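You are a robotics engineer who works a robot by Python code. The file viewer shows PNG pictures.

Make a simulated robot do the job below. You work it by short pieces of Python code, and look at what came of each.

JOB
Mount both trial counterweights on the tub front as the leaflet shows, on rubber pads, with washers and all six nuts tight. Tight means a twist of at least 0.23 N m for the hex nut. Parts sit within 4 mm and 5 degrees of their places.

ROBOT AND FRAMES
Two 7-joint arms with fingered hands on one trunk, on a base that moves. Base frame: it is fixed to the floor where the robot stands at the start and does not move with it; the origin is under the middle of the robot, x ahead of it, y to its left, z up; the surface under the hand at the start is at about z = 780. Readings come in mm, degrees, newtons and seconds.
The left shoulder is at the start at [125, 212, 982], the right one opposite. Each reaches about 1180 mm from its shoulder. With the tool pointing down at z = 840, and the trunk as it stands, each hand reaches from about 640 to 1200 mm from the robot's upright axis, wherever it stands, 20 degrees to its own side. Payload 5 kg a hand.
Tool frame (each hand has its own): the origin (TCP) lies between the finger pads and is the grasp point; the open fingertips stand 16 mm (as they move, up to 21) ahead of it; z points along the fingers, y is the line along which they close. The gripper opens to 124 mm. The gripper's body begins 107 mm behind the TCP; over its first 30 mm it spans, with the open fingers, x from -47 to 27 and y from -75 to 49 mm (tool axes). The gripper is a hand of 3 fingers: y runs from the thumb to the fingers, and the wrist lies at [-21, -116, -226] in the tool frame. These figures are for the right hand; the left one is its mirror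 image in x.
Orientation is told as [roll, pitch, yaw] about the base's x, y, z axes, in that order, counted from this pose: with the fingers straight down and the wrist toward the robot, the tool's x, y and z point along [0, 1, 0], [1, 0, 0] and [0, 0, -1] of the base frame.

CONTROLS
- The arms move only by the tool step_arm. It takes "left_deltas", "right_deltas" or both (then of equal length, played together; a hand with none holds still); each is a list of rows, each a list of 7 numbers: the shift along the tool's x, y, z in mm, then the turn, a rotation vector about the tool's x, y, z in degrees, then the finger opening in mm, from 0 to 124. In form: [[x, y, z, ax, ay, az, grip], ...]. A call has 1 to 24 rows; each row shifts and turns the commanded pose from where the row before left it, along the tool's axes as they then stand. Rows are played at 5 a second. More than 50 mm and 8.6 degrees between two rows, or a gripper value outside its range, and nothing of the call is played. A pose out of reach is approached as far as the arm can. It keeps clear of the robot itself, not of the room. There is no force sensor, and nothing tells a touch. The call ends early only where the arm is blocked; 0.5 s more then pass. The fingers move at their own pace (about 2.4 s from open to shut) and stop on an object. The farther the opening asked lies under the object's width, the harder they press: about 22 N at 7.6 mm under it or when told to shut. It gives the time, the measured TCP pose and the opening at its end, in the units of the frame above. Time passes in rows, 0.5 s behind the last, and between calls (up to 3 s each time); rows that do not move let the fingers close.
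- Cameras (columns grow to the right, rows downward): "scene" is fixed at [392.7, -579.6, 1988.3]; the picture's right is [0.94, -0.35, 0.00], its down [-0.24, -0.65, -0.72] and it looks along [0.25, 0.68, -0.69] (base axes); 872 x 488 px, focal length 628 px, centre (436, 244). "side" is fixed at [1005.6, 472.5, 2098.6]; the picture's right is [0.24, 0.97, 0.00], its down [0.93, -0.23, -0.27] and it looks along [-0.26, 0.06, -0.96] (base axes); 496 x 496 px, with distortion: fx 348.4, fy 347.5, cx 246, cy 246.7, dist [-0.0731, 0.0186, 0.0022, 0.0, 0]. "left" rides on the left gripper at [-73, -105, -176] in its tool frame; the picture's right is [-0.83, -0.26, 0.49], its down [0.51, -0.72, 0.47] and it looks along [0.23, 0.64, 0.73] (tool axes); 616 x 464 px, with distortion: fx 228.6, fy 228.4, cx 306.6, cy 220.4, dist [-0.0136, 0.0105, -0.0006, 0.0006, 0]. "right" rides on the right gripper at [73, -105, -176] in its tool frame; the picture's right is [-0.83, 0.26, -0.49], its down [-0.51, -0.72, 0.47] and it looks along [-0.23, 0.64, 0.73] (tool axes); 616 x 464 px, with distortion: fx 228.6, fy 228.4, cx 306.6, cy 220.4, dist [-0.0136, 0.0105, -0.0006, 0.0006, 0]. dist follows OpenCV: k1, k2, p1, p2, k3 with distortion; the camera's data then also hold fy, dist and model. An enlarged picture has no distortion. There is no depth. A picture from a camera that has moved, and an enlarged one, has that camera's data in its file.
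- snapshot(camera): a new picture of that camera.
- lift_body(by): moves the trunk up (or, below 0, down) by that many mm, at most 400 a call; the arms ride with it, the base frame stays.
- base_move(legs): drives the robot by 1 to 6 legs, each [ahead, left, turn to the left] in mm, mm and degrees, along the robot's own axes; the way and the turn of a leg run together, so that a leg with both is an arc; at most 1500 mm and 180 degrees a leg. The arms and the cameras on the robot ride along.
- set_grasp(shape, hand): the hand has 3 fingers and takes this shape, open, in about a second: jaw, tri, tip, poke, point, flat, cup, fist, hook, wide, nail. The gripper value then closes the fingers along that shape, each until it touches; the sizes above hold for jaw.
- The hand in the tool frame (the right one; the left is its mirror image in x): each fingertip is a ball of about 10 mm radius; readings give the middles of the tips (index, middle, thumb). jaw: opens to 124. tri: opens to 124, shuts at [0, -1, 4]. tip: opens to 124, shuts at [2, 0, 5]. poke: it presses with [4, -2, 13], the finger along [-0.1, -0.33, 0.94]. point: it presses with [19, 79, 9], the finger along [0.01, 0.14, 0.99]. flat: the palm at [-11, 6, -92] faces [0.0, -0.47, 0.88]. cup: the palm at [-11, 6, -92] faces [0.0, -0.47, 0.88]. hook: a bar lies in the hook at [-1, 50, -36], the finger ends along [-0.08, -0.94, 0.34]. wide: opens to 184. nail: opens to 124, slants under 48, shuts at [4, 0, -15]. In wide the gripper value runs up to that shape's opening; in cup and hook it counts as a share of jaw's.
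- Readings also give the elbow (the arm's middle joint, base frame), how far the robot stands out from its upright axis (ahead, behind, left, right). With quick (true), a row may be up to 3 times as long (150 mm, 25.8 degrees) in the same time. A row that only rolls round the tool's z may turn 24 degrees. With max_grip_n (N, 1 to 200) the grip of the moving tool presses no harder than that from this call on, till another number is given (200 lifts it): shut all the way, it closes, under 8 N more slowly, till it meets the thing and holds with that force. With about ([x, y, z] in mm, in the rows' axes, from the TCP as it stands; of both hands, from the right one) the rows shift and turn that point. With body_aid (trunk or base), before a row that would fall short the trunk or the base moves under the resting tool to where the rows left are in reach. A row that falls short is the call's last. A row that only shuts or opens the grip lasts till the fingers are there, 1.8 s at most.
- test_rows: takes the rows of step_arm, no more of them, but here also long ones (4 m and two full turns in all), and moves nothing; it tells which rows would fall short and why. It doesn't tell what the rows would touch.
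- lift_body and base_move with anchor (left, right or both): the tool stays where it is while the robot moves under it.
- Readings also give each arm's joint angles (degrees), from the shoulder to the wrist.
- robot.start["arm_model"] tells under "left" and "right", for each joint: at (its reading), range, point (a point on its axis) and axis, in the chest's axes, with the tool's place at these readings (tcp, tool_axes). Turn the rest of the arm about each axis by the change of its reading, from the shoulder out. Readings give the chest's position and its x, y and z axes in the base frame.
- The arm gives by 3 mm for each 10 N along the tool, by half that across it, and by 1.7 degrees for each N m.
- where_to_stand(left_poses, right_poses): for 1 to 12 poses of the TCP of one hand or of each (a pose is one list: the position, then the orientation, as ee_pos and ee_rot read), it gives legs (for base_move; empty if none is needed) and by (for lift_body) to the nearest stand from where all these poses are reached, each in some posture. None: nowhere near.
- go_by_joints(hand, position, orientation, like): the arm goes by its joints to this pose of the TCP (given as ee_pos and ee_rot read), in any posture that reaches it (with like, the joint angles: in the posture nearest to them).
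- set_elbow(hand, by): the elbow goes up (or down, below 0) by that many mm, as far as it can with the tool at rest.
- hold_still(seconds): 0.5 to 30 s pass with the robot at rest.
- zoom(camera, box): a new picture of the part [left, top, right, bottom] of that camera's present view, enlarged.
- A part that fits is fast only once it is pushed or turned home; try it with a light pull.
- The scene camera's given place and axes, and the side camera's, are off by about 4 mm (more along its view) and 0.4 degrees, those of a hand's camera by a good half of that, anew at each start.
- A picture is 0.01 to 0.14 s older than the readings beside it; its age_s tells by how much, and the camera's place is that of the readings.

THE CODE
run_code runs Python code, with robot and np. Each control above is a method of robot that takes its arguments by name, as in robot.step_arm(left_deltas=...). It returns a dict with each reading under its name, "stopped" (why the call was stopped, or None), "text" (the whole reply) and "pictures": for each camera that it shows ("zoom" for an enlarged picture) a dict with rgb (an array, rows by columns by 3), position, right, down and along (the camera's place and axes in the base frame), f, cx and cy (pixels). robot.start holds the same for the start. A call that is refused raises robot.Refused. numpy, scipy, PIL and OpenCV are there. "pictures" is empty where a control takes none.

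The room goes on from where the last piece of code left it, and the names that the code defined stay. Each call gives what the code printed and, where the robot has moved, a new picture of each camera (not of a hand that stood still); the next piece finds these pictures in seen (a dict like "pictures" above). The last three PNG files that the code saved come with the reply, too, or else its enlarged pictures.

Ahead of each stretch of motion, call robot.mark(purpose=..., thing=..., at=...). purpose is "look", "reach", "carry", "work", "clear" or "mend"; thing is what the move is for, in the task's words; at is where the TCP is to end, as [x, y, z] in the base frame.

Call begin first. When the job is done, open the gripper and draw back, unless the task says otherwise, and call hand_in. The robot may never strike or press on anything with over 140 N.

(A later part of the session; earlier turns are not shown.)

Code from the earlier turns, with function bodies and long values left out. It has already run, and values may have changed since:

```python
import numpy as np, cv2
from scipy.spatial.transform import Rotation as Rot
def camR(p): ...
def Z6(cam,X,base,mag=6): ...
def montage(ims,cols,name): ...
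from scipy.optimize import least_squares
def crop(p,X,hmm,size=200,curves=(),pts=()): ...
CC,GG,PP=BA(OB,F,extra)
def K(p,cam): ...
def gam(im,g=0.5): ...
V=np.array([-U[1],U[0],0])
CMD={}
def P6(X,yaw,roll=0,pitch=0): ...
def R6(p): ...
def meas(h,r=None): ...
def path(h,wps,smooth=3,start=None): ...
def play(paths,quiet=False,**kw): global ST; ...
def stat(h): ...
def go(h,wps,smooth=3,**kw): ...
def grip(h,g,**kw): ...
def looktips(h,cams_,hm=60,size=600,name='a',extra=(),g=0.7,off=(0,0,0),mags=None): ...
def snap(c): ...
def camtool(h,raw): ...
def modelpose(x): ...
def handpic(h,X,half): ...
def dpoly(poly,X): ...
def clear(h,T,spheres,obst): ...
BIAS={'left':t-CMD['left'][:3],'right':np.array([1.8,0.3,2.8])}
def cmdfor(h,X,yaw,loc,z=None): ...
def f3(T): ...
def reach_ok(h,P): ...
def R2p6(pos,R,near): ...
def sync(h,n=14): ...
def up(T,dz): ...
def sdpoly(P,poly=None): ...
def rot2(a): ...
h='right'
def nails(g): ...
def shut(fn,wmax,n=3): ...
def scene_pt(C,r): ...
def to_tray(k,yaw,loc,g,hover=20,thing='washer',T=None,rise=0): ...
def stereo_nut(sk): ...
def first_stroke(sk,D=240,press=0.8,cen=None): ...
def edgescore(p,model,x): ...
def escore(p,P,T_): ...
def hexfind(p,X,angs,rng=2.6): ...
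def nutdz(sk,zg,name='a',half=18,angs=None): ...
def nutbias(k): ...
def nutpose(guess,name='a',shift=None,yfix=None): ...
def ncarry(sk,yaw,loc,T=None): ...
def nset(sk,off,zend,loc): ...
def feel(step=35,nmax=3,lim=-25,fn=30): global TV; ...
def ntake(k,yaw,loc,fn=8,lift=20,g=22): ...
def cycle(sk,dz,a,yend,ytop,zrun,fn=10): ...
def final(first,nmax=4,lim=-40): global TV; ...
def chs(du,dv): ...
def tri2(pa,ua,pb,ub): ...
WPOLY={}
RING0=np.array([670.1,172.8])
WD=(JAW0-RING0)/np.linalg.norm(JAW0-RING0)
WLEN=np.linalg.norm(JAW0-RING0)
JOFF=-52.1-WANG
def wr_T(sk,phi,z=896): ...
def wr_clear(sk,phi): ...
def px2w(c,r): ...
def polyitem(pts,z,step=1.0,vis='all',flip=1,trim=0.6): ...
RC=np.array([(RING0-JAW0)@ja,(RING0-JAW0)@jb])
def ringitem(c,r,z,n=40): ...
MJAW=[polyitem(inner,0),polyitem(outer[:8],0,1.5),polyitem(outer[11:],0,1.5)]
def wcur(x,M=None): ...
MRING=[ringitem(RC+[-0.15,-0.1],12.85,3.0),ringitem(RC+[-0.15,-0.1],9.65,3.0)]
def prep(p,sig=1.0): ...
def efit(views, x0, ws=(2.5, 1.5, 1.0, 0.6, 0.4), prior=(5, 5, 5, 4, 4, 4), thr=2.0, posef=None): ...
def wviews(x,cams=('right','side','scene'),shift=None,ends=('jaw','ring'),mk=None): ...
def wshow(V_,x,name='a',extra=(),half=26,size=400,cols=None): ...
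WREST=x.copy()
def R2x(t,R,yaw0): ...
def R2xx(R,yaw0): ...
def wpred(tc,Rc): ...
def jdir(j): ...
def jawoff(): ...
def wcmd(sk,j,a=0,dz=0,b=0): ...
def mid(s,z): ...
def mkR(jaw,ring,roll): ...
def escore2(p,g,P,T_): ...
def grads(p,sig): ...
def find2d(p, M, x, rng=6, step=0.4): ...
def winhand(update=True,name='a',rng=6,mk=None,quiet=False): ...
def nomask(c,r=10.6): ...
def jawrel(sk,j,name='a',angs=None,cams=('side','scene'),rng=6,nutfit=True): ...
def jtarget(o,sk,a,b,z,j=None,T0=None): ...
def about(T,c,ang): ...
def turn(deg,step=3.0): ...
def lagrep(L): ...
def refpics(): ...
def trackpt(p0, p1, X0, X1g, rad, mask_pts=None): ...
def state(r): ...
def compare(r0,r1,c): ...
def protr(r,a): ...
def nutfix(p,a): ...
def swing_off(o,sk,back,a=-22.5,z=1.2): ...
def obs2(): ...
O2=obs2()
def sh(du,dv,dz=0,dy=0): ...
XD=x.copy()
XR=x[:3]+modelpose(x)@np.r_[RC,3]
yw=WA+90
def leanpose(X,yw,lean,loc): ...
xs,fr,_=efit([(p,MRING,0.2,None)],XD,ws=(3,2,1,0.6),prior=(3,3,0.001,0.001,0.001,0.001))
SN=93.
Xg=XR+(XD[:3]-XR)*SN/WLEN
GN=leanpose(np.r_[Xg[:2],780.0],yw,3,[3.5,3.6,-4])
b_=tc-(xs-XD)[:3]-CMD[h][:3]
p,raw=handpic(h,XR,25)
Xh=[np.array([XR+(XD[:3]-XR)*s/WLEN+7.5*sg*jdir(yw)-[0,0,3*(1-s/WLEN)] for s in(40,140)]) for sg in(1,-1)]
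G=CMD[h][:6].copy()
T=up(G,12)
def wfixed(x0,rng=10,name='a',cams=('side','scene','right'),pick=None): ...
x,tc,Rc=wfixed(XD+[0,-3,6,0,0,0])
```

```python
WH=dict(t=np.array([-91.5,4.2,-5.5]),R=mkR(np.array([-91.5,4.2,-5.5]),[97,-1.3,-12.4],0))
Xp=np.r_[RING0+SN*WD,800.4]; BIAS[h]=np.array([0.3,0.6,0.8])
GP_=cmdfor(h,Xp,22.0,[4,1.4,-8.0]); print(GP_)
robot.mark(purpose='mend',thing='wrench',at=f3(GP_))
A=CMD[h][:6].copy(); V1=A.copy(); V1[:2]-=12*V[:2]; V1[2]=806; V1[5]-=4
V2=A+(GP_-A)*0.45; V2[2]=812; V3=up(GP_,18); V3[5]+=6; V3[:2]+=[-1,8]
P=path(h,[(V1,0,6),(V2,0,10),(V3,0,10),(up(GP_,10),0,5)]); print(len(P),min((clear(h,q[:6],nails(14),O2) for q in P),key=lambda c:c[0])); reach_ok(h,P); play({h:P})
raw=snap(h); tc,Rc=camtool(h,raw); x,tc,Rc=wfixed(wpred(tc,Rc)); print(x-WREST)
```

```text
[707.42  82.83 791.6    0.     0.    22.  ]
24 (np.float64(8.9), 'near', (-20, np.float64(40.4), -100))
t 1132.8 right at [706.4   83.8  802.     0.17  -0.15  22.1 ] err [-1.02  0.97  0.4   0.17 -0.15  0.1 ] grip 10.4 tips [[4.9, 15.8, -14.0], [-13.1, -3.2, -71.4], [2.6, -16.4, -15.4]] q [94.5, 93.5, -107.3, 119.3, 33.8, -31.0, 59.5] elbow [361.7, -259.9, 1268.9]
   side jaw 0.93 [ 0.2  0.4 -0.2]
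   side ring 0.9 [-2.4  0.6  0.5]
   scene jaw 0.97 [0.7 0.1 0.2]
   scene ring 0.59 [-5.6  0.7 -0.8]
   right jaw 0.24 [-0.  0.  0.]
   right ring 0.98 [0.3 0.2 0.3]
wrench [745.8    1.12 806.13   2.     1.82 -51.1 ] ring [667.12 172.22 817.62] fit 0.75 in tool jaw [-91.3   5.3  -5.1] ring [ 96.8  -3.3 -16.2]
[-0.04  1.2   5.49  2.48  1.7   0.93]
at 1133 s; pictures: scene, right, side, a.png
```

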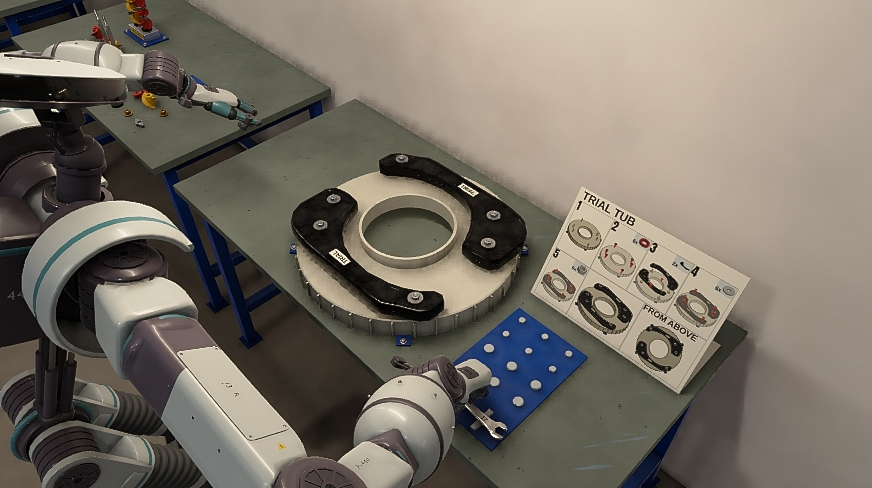

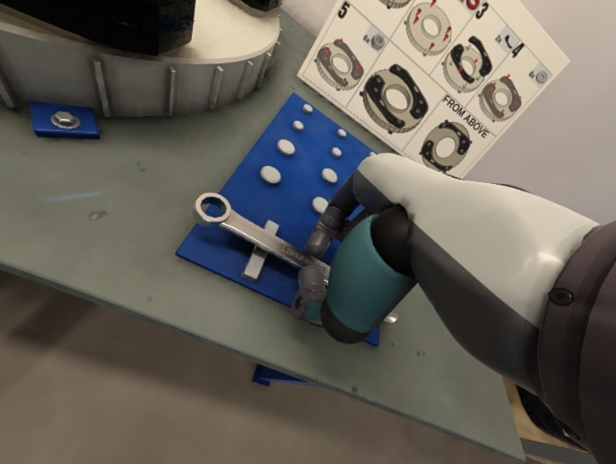

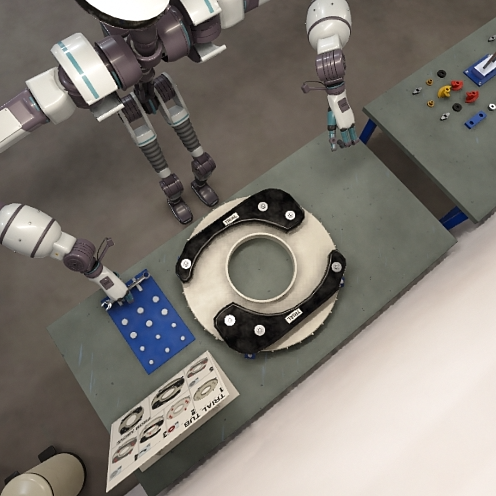

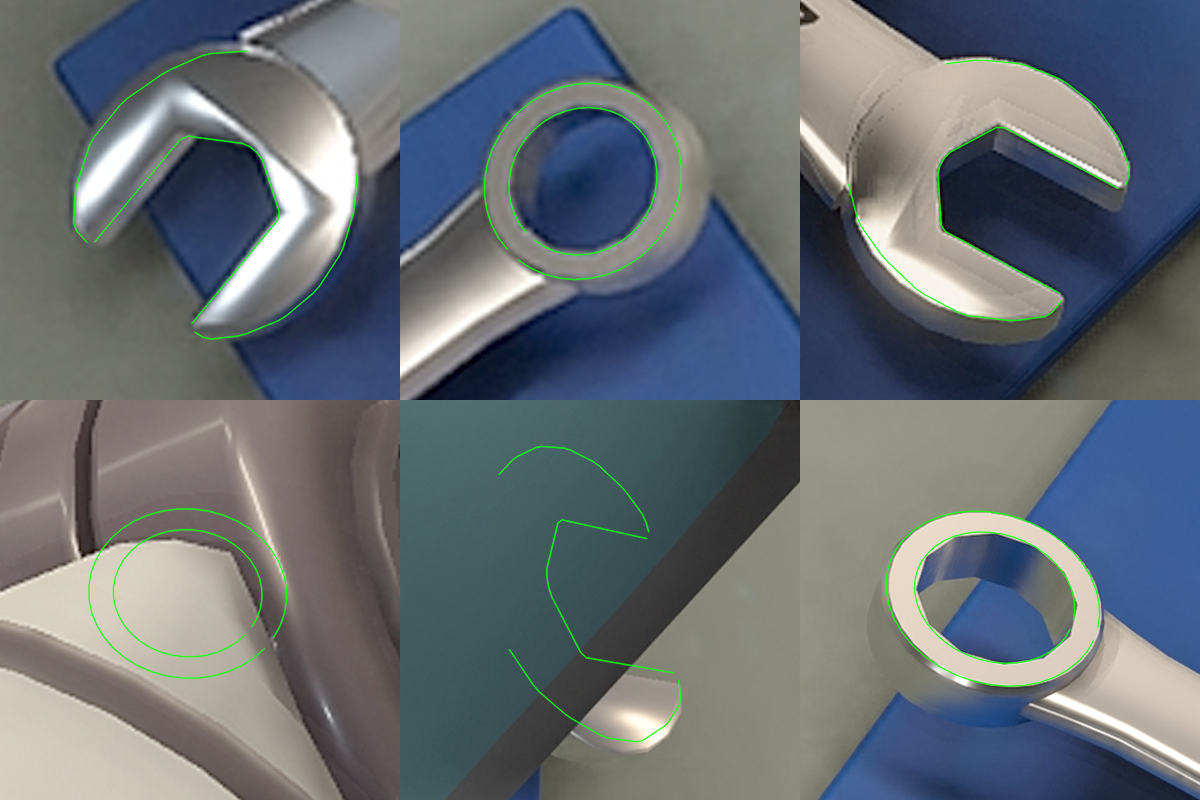

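```python
T=CMD[h][:6].copy(); T[:2]+=[1.5,-0.3]; T[2]-=10.5
go(h,[(up(T,3),0,4),(T,0,2)],smooth=1)
grip(h,30,quiet=True)
SG=79.; LEV=WLEN-SG; GXY=RING0+SG*WD
H=P6(np.r_[GXY,828],23.5)
go(h,[(up(T,10),30,8),(H,30,12)],smooth=1)
ST=robot.set_grasp(shape='jaw',hand=h); CMD[h][6]=124; stat(h)
x,tc,Rc=wfixed(WREST,rng=5); print(x-WREST)
```

```text
t 1133.9 right at [707.5   83.   791.5    0.21  -0.24  22.2 ] err [-1.42  0.47  0.4   0.21 -0.24  0.2 ] grip 10.4 tips [[4.9, 15.8, -14.0], [-13.1, -3.2, -71.4], [2.0, -15.8, -17.0]] q [93.9, 92.7, -107.8, 118.3, 32.1, -30.1, 61.1] elbow [363.6, -256.9, 1263.6]
t 1136.8 right at [703.2  100.   828.     0.17  -0.14  23.5 ] err [ 1.31 -0.48  0.    0.17 -0.14  0.  ] grip 29.9 tips [[3.9, 24.2, -14.5], [-12.6, -3.6, -56.9], [2.9, -26.1, -16.9]] q [94.5, 94.4, -104.2, 122.2, 37.6, -33.6, 55.8] elbow [354.1, -260.1, 1270.5]
t 1137.7 right at [703.2  100.3  828.2    0.26  -0.1   23.5 ] err [ 1.31 -0.18  0.2   0.26 -0.1   0.  ] grip 112.3 tips [[8.5, 69.7, 3.8], [-15.8, 63.0, 4.4], [0.5, -69.6, 2.2]] q [94.5, 94.4, -104.2, 122.2, 37.6, -33.6, 55.7] elbow [354.1, -260.1, 1270.5]
   side jaw 0.93 [ 0.7  0.2 -0.2]
   side ring 0.97 [-1.   0.4  0.2]
   scene jaw 0.97 [0.9 0.5 0.5]
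   scene ring 0.22 [5.7 2.3 2.8]
   right jaw 0.55 [-0.  0.  0.]
   right ring 0.99 [-0.4 -0.2 -0.2]
wrench [747.     0.43 800.96  -0.98   0.54 -51.39] ring [668.99 172.21 801.76] fit 0.88 in tool jaw [-110.5    2.6   26.6] ring [78.2 -0.5 26.2]
[ 1.16  0.51  0.33 -0.5   0.42  0.64]
at 1138 s; pictures: scene, right, side, a.png
```

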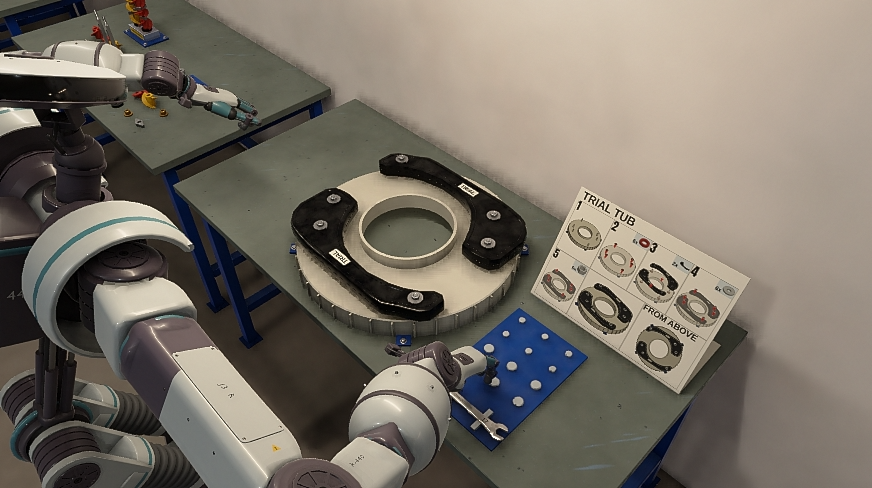

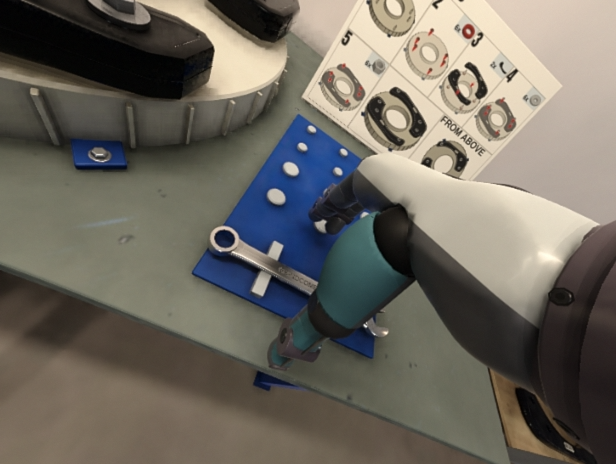

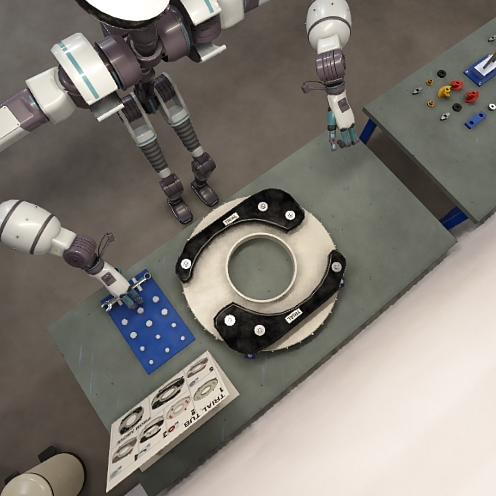

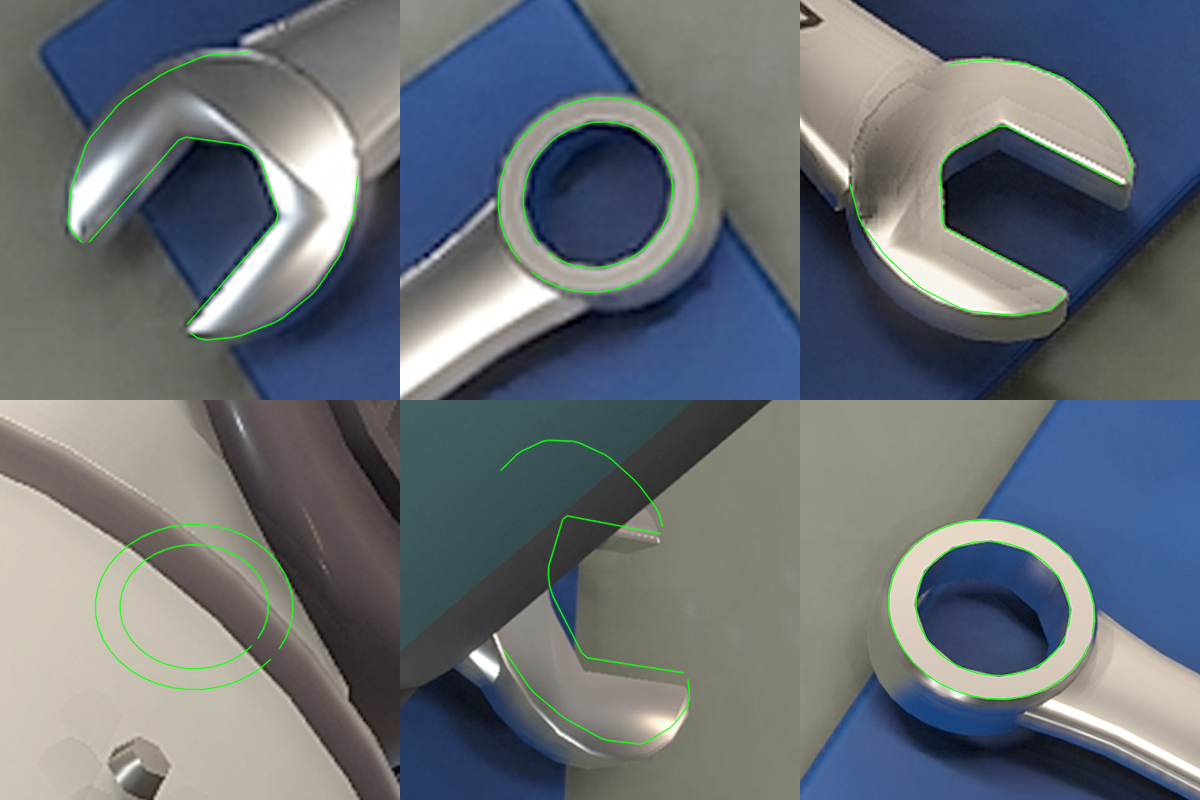

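```python
WREST2=x.copy(); rg=x[:3]+modelpose(x)@np.r_[RC,3]; GXY=rg[:2]+(x[:2]-rg[:2])*SG/WLEN
G=P6(np.r_[GXY+[-0.3,-0.4],799.2],x[5]-JOFF+90)
robot.mark(purpose='reach',thing='wrench',at=f3(G))
A=CMD[h].copy(); zs=[827,826,824.5,823,821,819,817,814.5,812,809,806,803,801,799.6,799.2]
P=[A]+[np.r_[A[:6]+(G-A[:6])*min(1,(i+1)/8),30] for i in range(len(zs))]; P=np.array(P); P[1:,2]=zs; play({h:P})
def depth():
    raw=snap(h); tc,Rc=camtool(h,raw); V_,raw=wviews(WREST2,cams=(h,)); xh,fr,_=efit(V_,WREST2,ws=(3,2,1.2,0.8,0.5),prior=(3,3,3,0.3,0.3,2))
    g=Rc.T@(xh[:3]+modelpose(xh)@np.r_[RC*LEV/WLEN,0]-tc); print('handle top in tool',g.round(2),'fit %.2f'%fr,'tc',tc.round(1)); return xh,tc,Rc
xh,tc,Rc=depth()
```

```text
t 1141.0 right at [700.6  100.6  801.5    0.17  -0.14  24.4 ] err [-0.76  0.73  2.3   0.17 -0.14 -0.03] grip 30.3 tips [[8.0, 24.3, 5.0], [-14.6, 24.5, 5.2], [-0.6, -25.8, 3.2]] q [92.6, 92.5, -105.4, 120.2, 33.7, -31.2, 58.6] elbow [365.9, -256.8, 1267.1]
handle top in tool [-1.78  0.92  1.88] fit 0.84 tc [700.  101.7 802.2]
at 1141 s; pictures: scene, right, side, 3676_zoom.png, 3677_zoom.png
```

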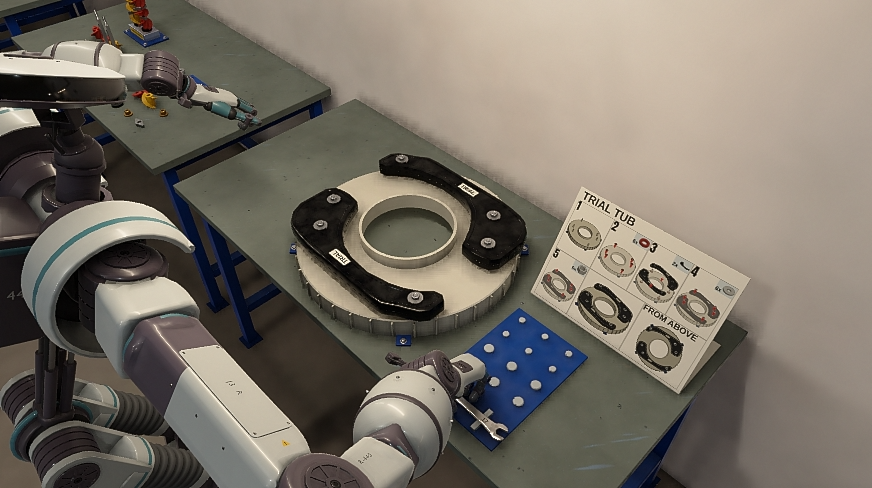

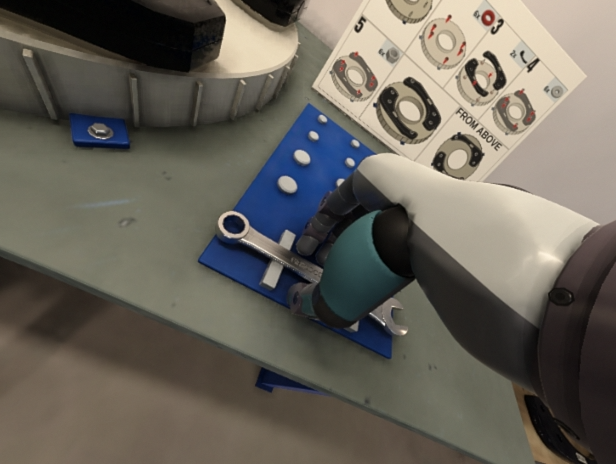

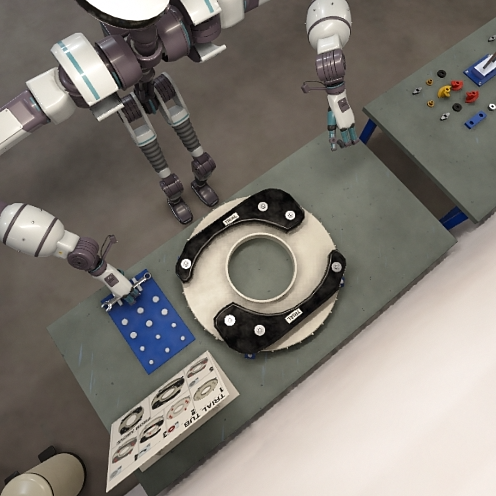

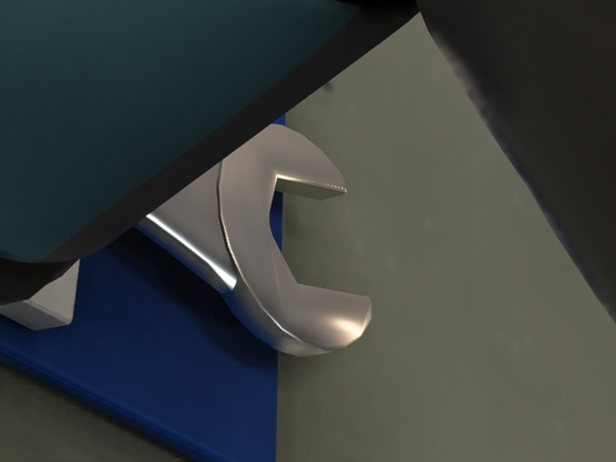

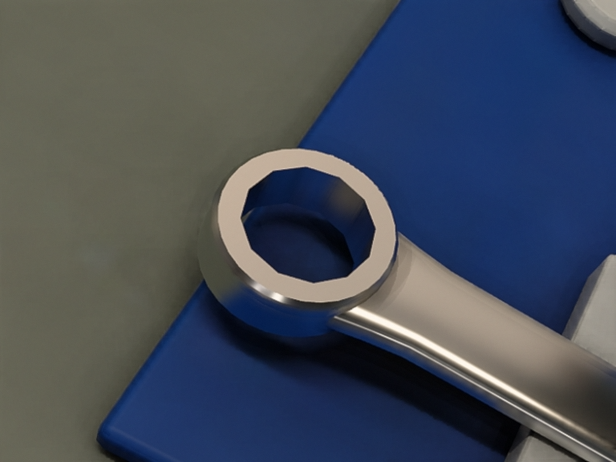

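```python
yw=CMD[h][5]; R0=R6(CMD[h][:6]); piv=CMD[h][:3]+R0@[0,24,5]
T=leanpose(piv+[0,0,0.9]+R0@[-1.2,0.9,0],yw,2.0,[0,24,5]); print(T-CMD[h][:6])
go(h,[(T,30,2)],smooth=1)
w=shut(30,19); xh,tc,Rc=depth(); stat(h)
looktips(h,['right','scene'],hm=45,size=600,name='a',g=0.6)
```

```text
[ 7.27 -8.99  0.06  1.51 -1.32  0.  ]
t 1142.7 right at [703.2   91.   803.4    0.61  -1.59  24.2 ] err [-5.44  0.12  4.14 -0.9  -0.28 -0.23] grip 31.6 tips [[8.0, 24.3, 5.0], [-14.6, 24.5, 5.2], [-0.6, -25.8, 3.2]] q [92.2, 93.5, -105.6, 119.8, 31.0, -29.0, 60.3] elbow [360.5, -259.6, 1269.4]
width 11.6 [[9.9, 13.1, 5.3], [-16.0, 15.6, 3.7], [0.5, -18.4, 3.7]]
handle top in tool [10.45  3.95  1.83] fit 0.31 tc [703.2  90.6 803.3]
t 1144.4 right at [703.1   89.5  803.3    0.83  -1.82  24.6 ] err [-5.54 -1.38  4.04 -0.67 -0.5   0.17] grip 11.6 tips [[9.9, 13.1, 5.3], [-16.0, 15.6, 3.7], [0.5, -18.4, 3.7]] q [92.1, 93.7, -105.7, 119.8, 30.4, -28.7, 60.7] elbow [355.7, -258.2, 1270.9]
at 1144 s; pictures: scene, right, side, a.png
```

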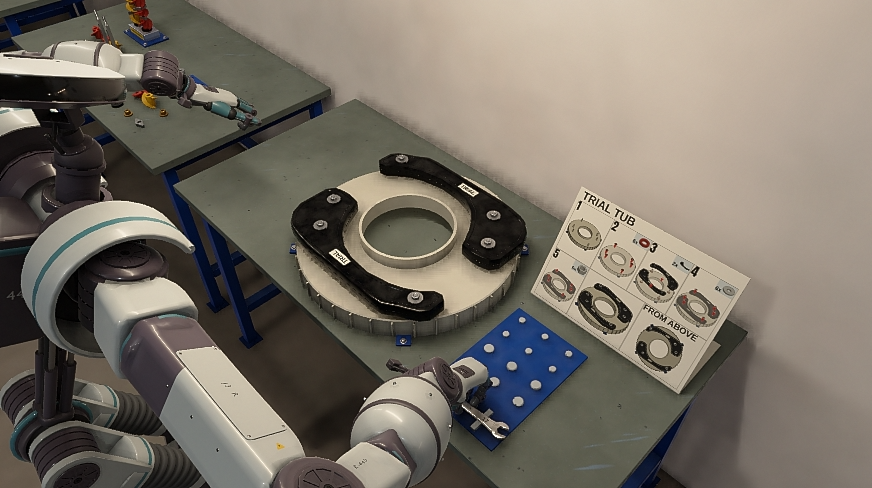

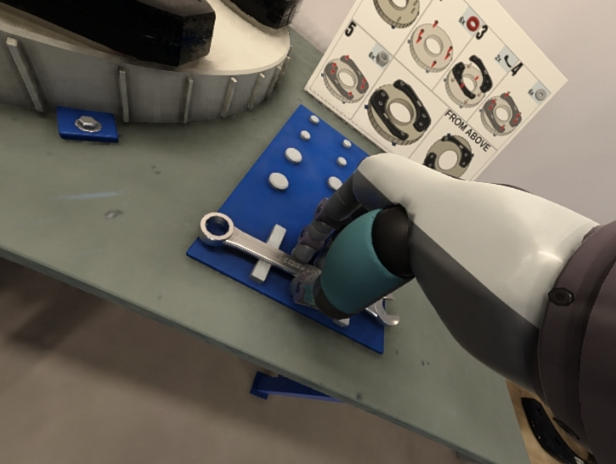

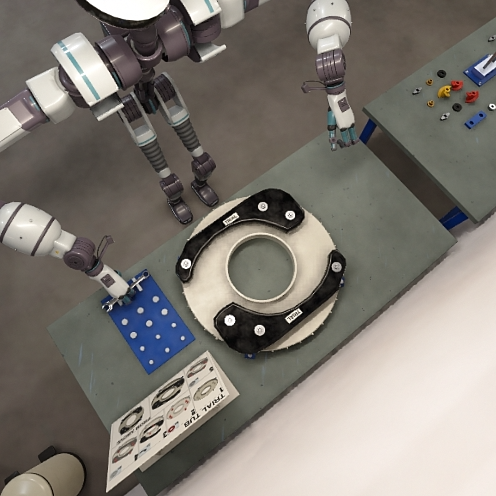

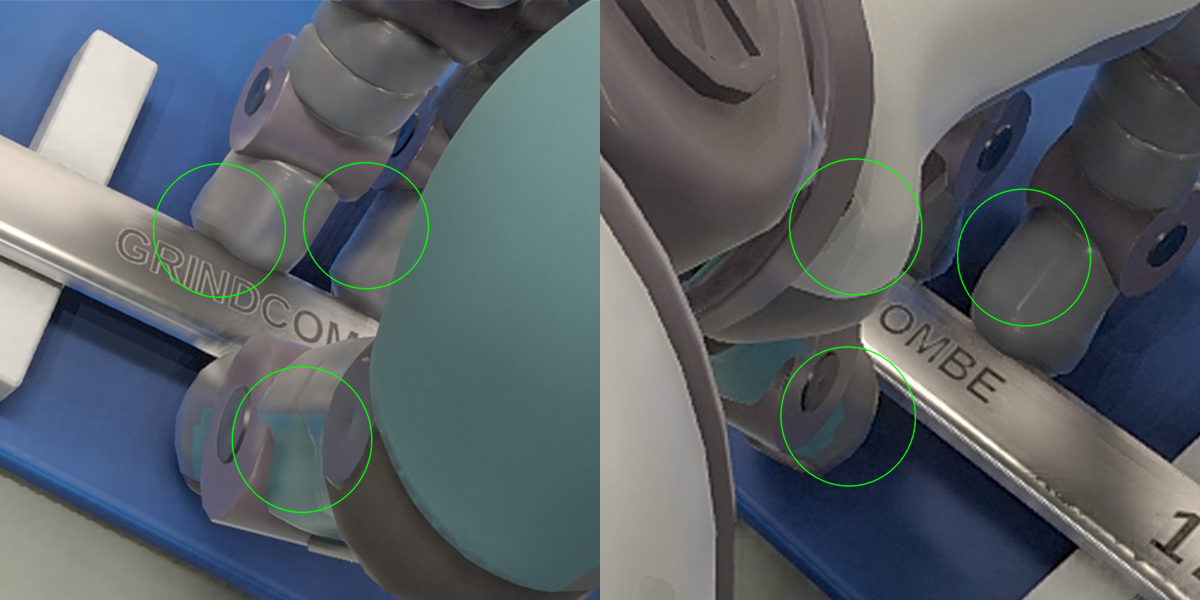

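```python
print(R0.round(3))
R0=np.array([[0,1,0],[1,0,0],[0,0,-1.]]); print(R6(P6([0,0,0],0)).round(3))
print(meas(h)); sync(h)
x,tc,Rc=wfixed(WREST2,rng=5); print(x-WREST2, Rc.T@(x[:3]+modelpose(x)@np.r_[RC*0.53,0]-tc))
```

```text
[[-0.41  0.91  0.  ]
 [ 0.91  0.41  0.  ]
 [ 0.    0.   -1.  ]]
[[ 0.  1.  0.]
 [ 1.  0.  0.]
 [ 0.  0. -1.]]
[703.1   89.5  803.3    0.83  -1.82  24.6 ]
sync right [704.15  89.59 798.77   0.99  -1.93  24.52] was [708.64  90.88 799.26   1.51  -1.32  24.43] rms 0.38
   side jaw 0.92 [ 3.3  0.8 -1. ]
   side ring 0.83 [-5.2 -1.3  1.6]
   scene jaw 0.93 [4.1 1.  1.7]
   scene ring 0.31 [-6.  -1.8 -2.5]
   right jaw 0.66 [2.7 1.8 1.5]
   right ring 0.45 [-2.7 -3.5 -2.8]
wrench [750.48   2.24 801.93  -1.01  -0.77 -48.33] ring [663.38 169.6  800.81] fit 0.66 in tool jaw [-100.     6.4    1.5] ring [88.4 -3.6  2.6]
[ 3.47  1.81  0.97 -0.03 -1.31  3.06] [-0.15  1.06  3.64]
at 1144 s; pictures: scene, side, a.png
```

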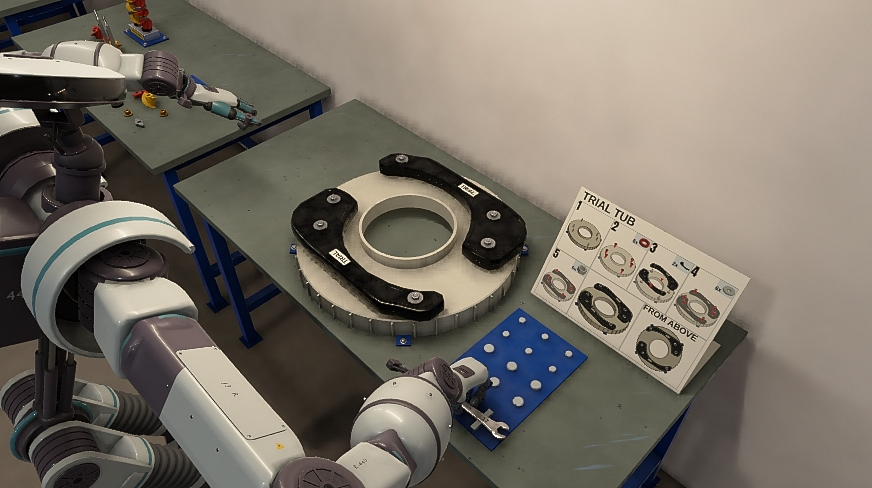

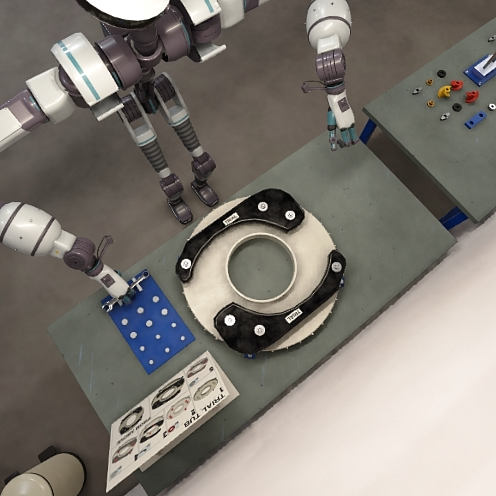

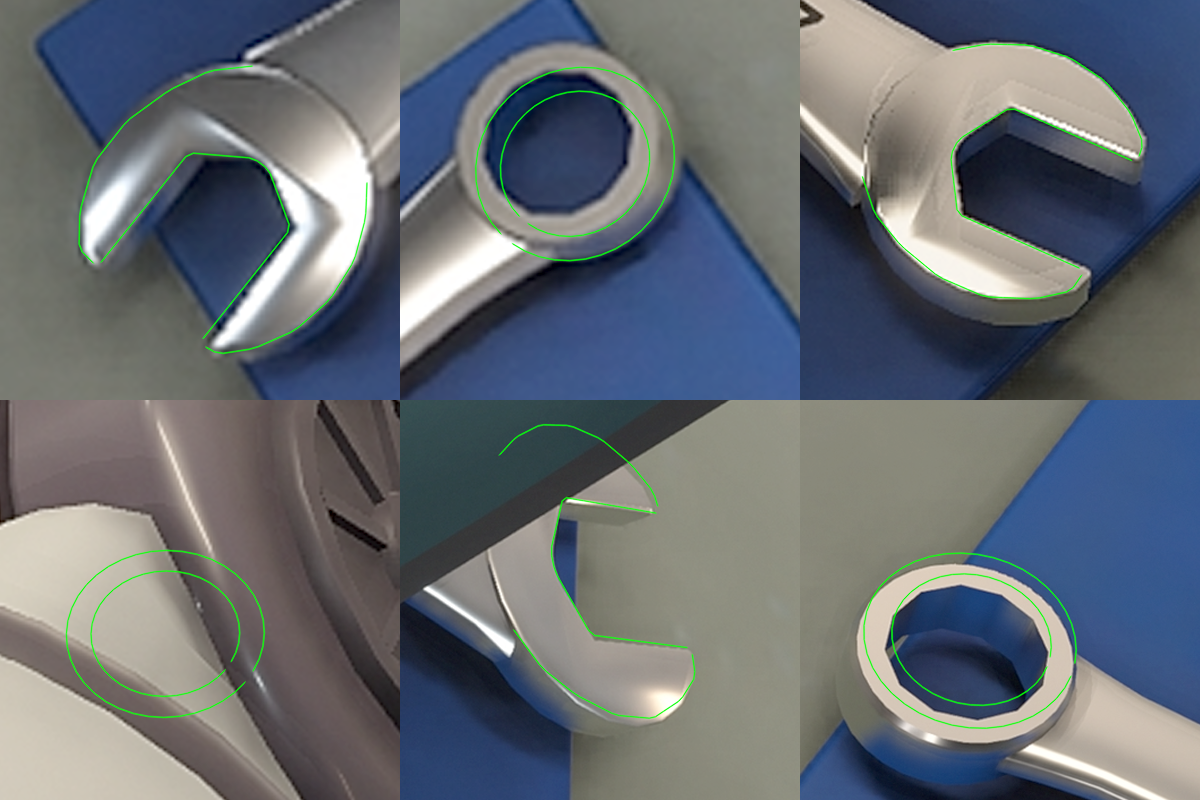

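```python
x,tc,Rc=wfixed(x,rng=5,name=None)
WH=dict(t=Rc.T@(x[:3]-tc),R=Rc.T@modelpose(np.r_[0,0,0,0,0,x[5]])); LEV=100.
def tmask(p,P):
    # leave out what the thumb hides in the hand camera
    if p.get('cam')!=h: return np.ones(len(P),bool)
    v=(P-p['position'])@camR(p).T; u=306.6+228.6*v[:,0]/v[:,2]; w=220.4+228.4*v[:,1]/v[:,2]
    return (u<290)|((u-378)*0.55+(w-304)*0.83>1.5)
def gripstate():
    t,R=WH['t'],WH['R']; e=R@np.r_[RC,0]/WLEN; ft=np.array(ST[h+'_fingertips'])
    off=[(t+e*(f[0]-t[0])/e[0])[2]+3-f[2] for f in ft]
    print('   handle mid below tip centres (index, middle, thumb)',np.round(off,1),'roll %.1f pitch %.1f swivel %.1f'%(np.degrees(np.arcsin(R[1,2])),np.degrees(np.arcsin(-e[2])),np.degrees(np.arcsin(-e[1]))))
xh,V_,tc,Rc=winhand(name=None,mk=tmask); gripstate()
robot.mark(purpose='carry',thing='wrench',at=f3(up(CMD[h][:6],28)))
G=CMD[h][:6].copy(); go(h,[(up(G,10),0,4),(up(G,28),0,8)],smooth=1)
xh,V_,tc,Rc=winhand(mk=tmask,rng=8); gripstate()
```

```text
side jaw 0.92 [-0.4  0.2  0. ]
   side ring 0.96 [-3.5 -1.1  1.2]
   scene jaw 0.97 [ 0. -0.  0.]
   scene ring 0.36 [-2.8  5.4  2.8]
   right jaw 0.74 [-0.3 -0.4  0. ]
   right ring 0.99 [-1.1 -0.7 -0.8]
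wrench [750.82   2.21 801.66  -0.8    0.11 -47.3 ] ring [660.74 167.98 802.52] fit 0.72 in tool jaw [-100.1    6.7    1.8] ring [88.1 -6.6  0.7]
in hand: jaw [-100.39    6.15    1.78] ring [87.85 -6.5   0.79] turn [ 0.45 -0.69  0.17] fit 0.90 [np.float64(0.76), np.float64(0.99)]
   handle mid below tip centres (index, middle, thumb) [0.7 2.  2.2] roll 2.5 pitch -0.6 swivel 3.9
t 1146.1 right at [703.5   89.8  826.9    1.04  -2.05  24.5 ] err [-0.65  0.21  0.13  0.05 -0.12 -0.02] grip 10.8 tips [[9.0, 13.2, 5.4], [-16.0, 15.6, 3.7], [-0.2, -17.3, 2.9]] q [92.2, 95.6, -103.0, 121.8, 34.6, -30.1, 56.8] elbow [343.5, -263.8, 1277.2]
in hand: jaw [-100.77    6.95    2.87] ring [87.37 -6.8  -0.24] turn [ 0.97  0.58 -0.35] fit 0.90 [np.float64(0.72), np.float64(0.99)]
   handle mid below tip centres (index, middle, thumb) [0.4 2.1 2.9] roll 3.5 pitch 0.0 swivel 4.2
at 1146 s; pictures: scene, right, side, a.png
```

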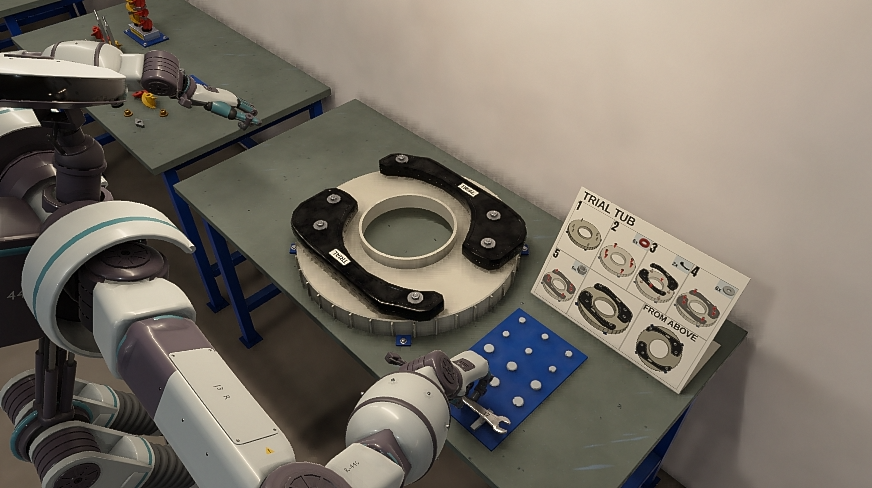

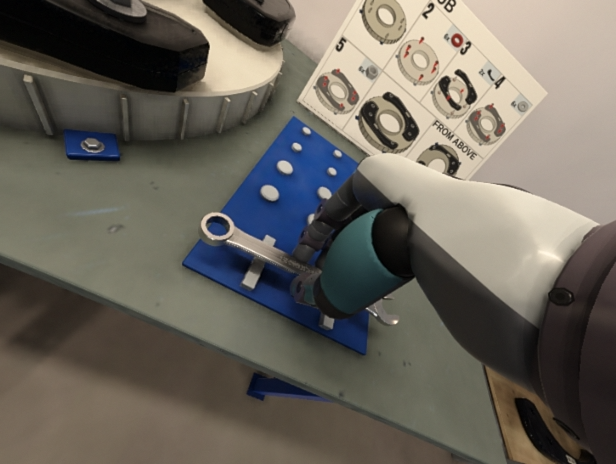

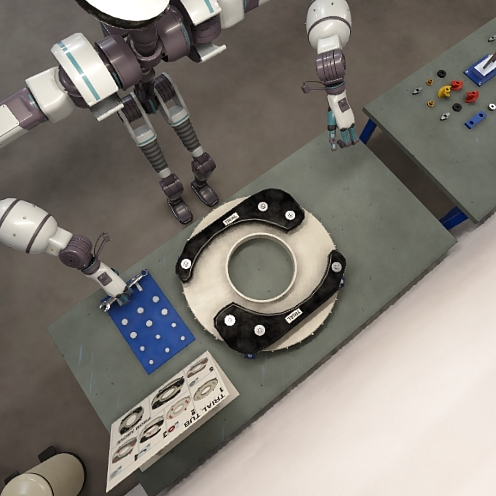

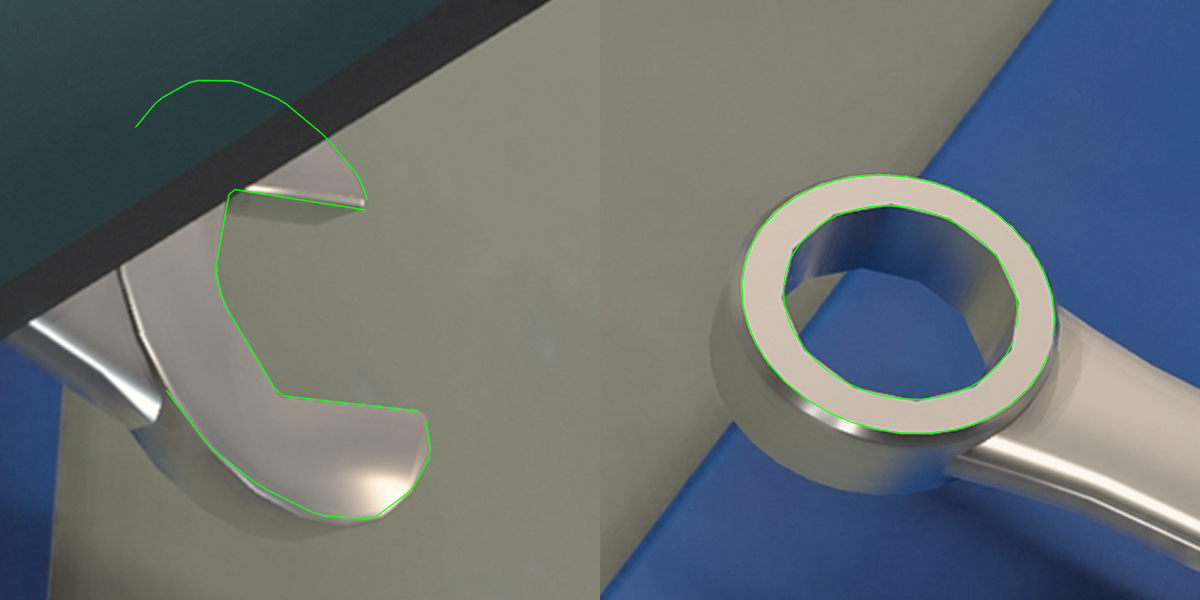

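```python
print(WPOLY['near'].round(0)[13:20].tolist(), WPOLY['far'].round(0)[[26,27,28,29,30,0,1,2,3]].tolist())
best=[]
for (nmr,nmj,cx,cy) in(('near','far',715,330),):
  for rx in np.arange(690,745,3.):
    for ry in np.arange(300,365,3.):
        r_=np.array([rx,ry]); dr=-dpoly(WPOLY[nmr],r_)
        if dr<8 or np.linalg.norm(r_-PP['sF'][:2])<37: continue
        for a_ in np.arange(10,50,1.):
            e=jdir(a_)[:2]; n_=jdir(a_+90)[:2]; j_=r_+WLEN*e; hd=j_-10*e; dj=-dpoly(WPOLY[nmj],hd)
            if dj<8 or np.linalg.norm(j_-PP['sE'][:2])<43: continue
            g=r_+88*e; tips=np.array([g-8*e+24*n_,g+16*e+24*n_,g-25*n_]); dt=min(sdpoly(tips,P_).min() for P_ in WPOLY.values())
            best.append((min(dr,dj,dt-8),dr,dj,dt,rx,ry,a_))
best.sort(reverse=True); print(np.round(best[:6],1))
_,_,_,_,rx,ry,a_=best[0]; XB=np.r_[np.array([rx,ry])+WLEN*jdir(a_)[:2],893.6,0,0,a_+JOFF]
p=K(Z6('side',XB[:3]-90*jdir(a_),K(snap('side'),'side'),4.5),'side')
montage([gam(crop(p,XB[:3]-90*jdir(a_),135,900,wcur(XB)+[np.c_[P_,np.full(len(P_),887.)] for P_ in WPOLY.values()])[0],0.55)],1,'a')
```

```text
[[636.0, 333.0], [680.0, 300.0], [703.0, 294.0], [747.0, 313.0], [747.0, 330.0], [735.0, 345.0], [711.0, 354.0]] [[911.0, 542.0], [887.0, 508.0], [852.0, 466.0], [861.0, 433.0], [873.0, 410.0], [890.0, 390.0], [913.0, 385.0], [955.0, 403.0], [997.0, 421.0]]
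[[  8.4  10.2   8.4  69.1 732.  333.   42. ]
 [  8.3   8.3   9.2  68.2 732.  336.   42. ]
 [  8.2   9.1   8.2  67.6 738.  327.   45. ]]
at 1146 s; pictures: a.png
```

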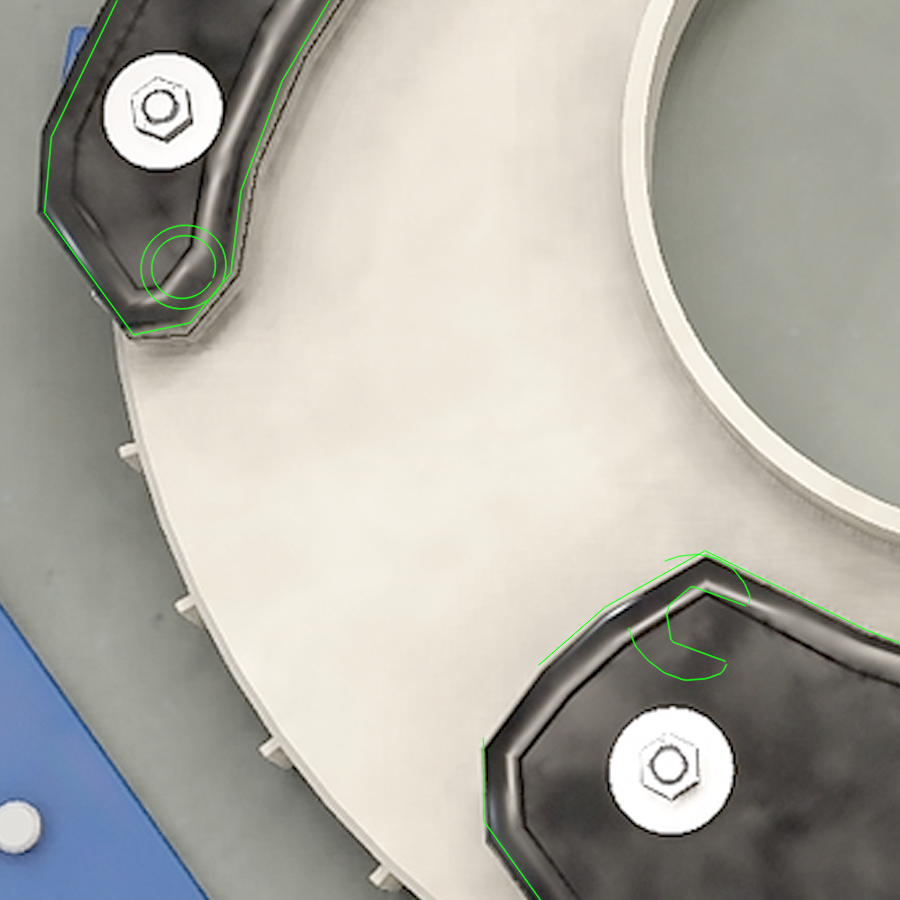

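```python
LEAN=2.0
def handfor(X,j,pitch):
    # hand pose that puts the jaw's centre (top face) at X, opening toward j, the jaw end down by pitch
    def Rh(v):
        Rb=R6(P6([0,0,0],v[0])); return Rb@Rot.from_rotvec([0,np.radians(v[1]),0]).as_matrix()@Rot.from_rotvec([-np.radians(LEAN),0,0]).as_matrix()
    def res(v):
        R=Rh(v)@WH['R']; e=R@np.r_[RC,0]/WLEN
        return [(np.degrees(np.arctan2(R[1,0],R[0,0]))+0.3-j+180)%360-180,np.degrees(np.arcsin(e[2]))-pitch]
    v=least_squares(res,[j+72,0]).x; R=Rh(v); T=R2p6(np.array(X)-R@(WH['t']+[0,0,0.5]),R,v[0]); T[:3]-=BIAS[h]; return T
BIAS[h]=np.array([0.0,0.8,0.8])
print(handfor(xh[:3],xh[5]+0.3,0.0),CMD[h])
XB=np.r_[np.array([724,326])+WLEN*jdir(37)[:2],893.1,0,0,37+JOFF]
TB=handfor(XB[:3],XB[5],0.7); print(TB)
robot.mark(purpose='mend',thing='wrench',at=f3(TB))
A=CMD[h][:6].copy(); T=up(TB,16); L=np.linalg.norm(T[:2]-A[:2])
def mid(s,z,f=None):
    Q=A+(T-A)*s/L; Q[2]=z
    if f is not None: Q[3:]=A[3:]+(T[3:]-A[3:])*f
    return Q
def fixtilt(P):
    # keep the lean in the hand's own axes along a path
    P=P.copy(); y0,y1=P[0,5],P[-1,5]; t0=rot2(-y0)@P[0,3:5]; t1=rot2(-y1)@P[-1,3:5]
    for i,q in enumerate(P): s=i/(len(P)-1); q[3:5]=rot2(q[5])@(t0*(1-s)+t1*s)
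    return P
P=fixtilt(path(h,[(mid(15,890,0.2),0,18),(mid(90,930,0.55),0,20),(mid(L-40,928,0.95),0,20),(T,0,9)])); print(len(P)); reach_ok(h,P); play({h:P})
xh,V_,tc,Rc=winhand(mk=tmask,name=None); gripstate()
p=K(Z6('side',XB[:3]-90*jdir(37),K(snap('side'),'side'),4.5),'side'); x,tc,Rc=wfixed(xh,rng=4,name=None,cams=('side','right')); print(x-XB)
montage([gam(crop(p,XB[:3]-90*jdir(37),135,900,wcur(XB))[0],0.55)],1,'a')
```

```text
[703.47  89.53 827.11   0.93  -1.77  24.49] [704.15  89.59 826.77   0.99  -1.93  24.52   0.  ]
[793.48 378.71 896.86   1.25   1.76 122.45]
26
t 1152.0 right at [791.7  378.4  912.3    1.07   1.86 122.32] err [-1.78 -0.31 -0.56 -0.18  0.1  -0.14] grip 9.8 tips [[9.5, 13.8, 4.6], [-15.6, 14.4, 4.0], [0.3, -17.5, 3.8]] q [98.9, 54.5, -86.2, 84.9, 121.0, -70.7, -78.4] elbow [592.1, -42.8, 1205.3]
in hand: jaw [-100.74    6.11    4.13] ring [87.41 -7.06 -0.47] turn [0.19 0.44 0.17] fit 0.87 [np.float64(0.82), np.float64(0.99)]
   handle mid below tip centres (index, middle, thumb) [1.6 2.4 2.5] roll 3.7 pitch 0.5 swivel 4.1
   side jaw 0.98 [ 0.1 -0.5 -0. ]
   side ring 1.0 [-0.4 -1.3  0.3]
   right jaw 0.8 [-0.1 -0.3 -0.4]
   right ring 0.98 [ 0.  0. -0.]
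wrench [872.12 437.66 906.46  -2.87   0.09  50.95] ring [721.03 325.02 915.36] fit 0.84 in tool jaw [-100.6    5.9    4. ] ring [87.4 -8.  -2.3]
[-2.54 -1.87 13.36 -2.87  0.09 -0.22]
at 1152 s; pictures: scene, right, side, a.png
```

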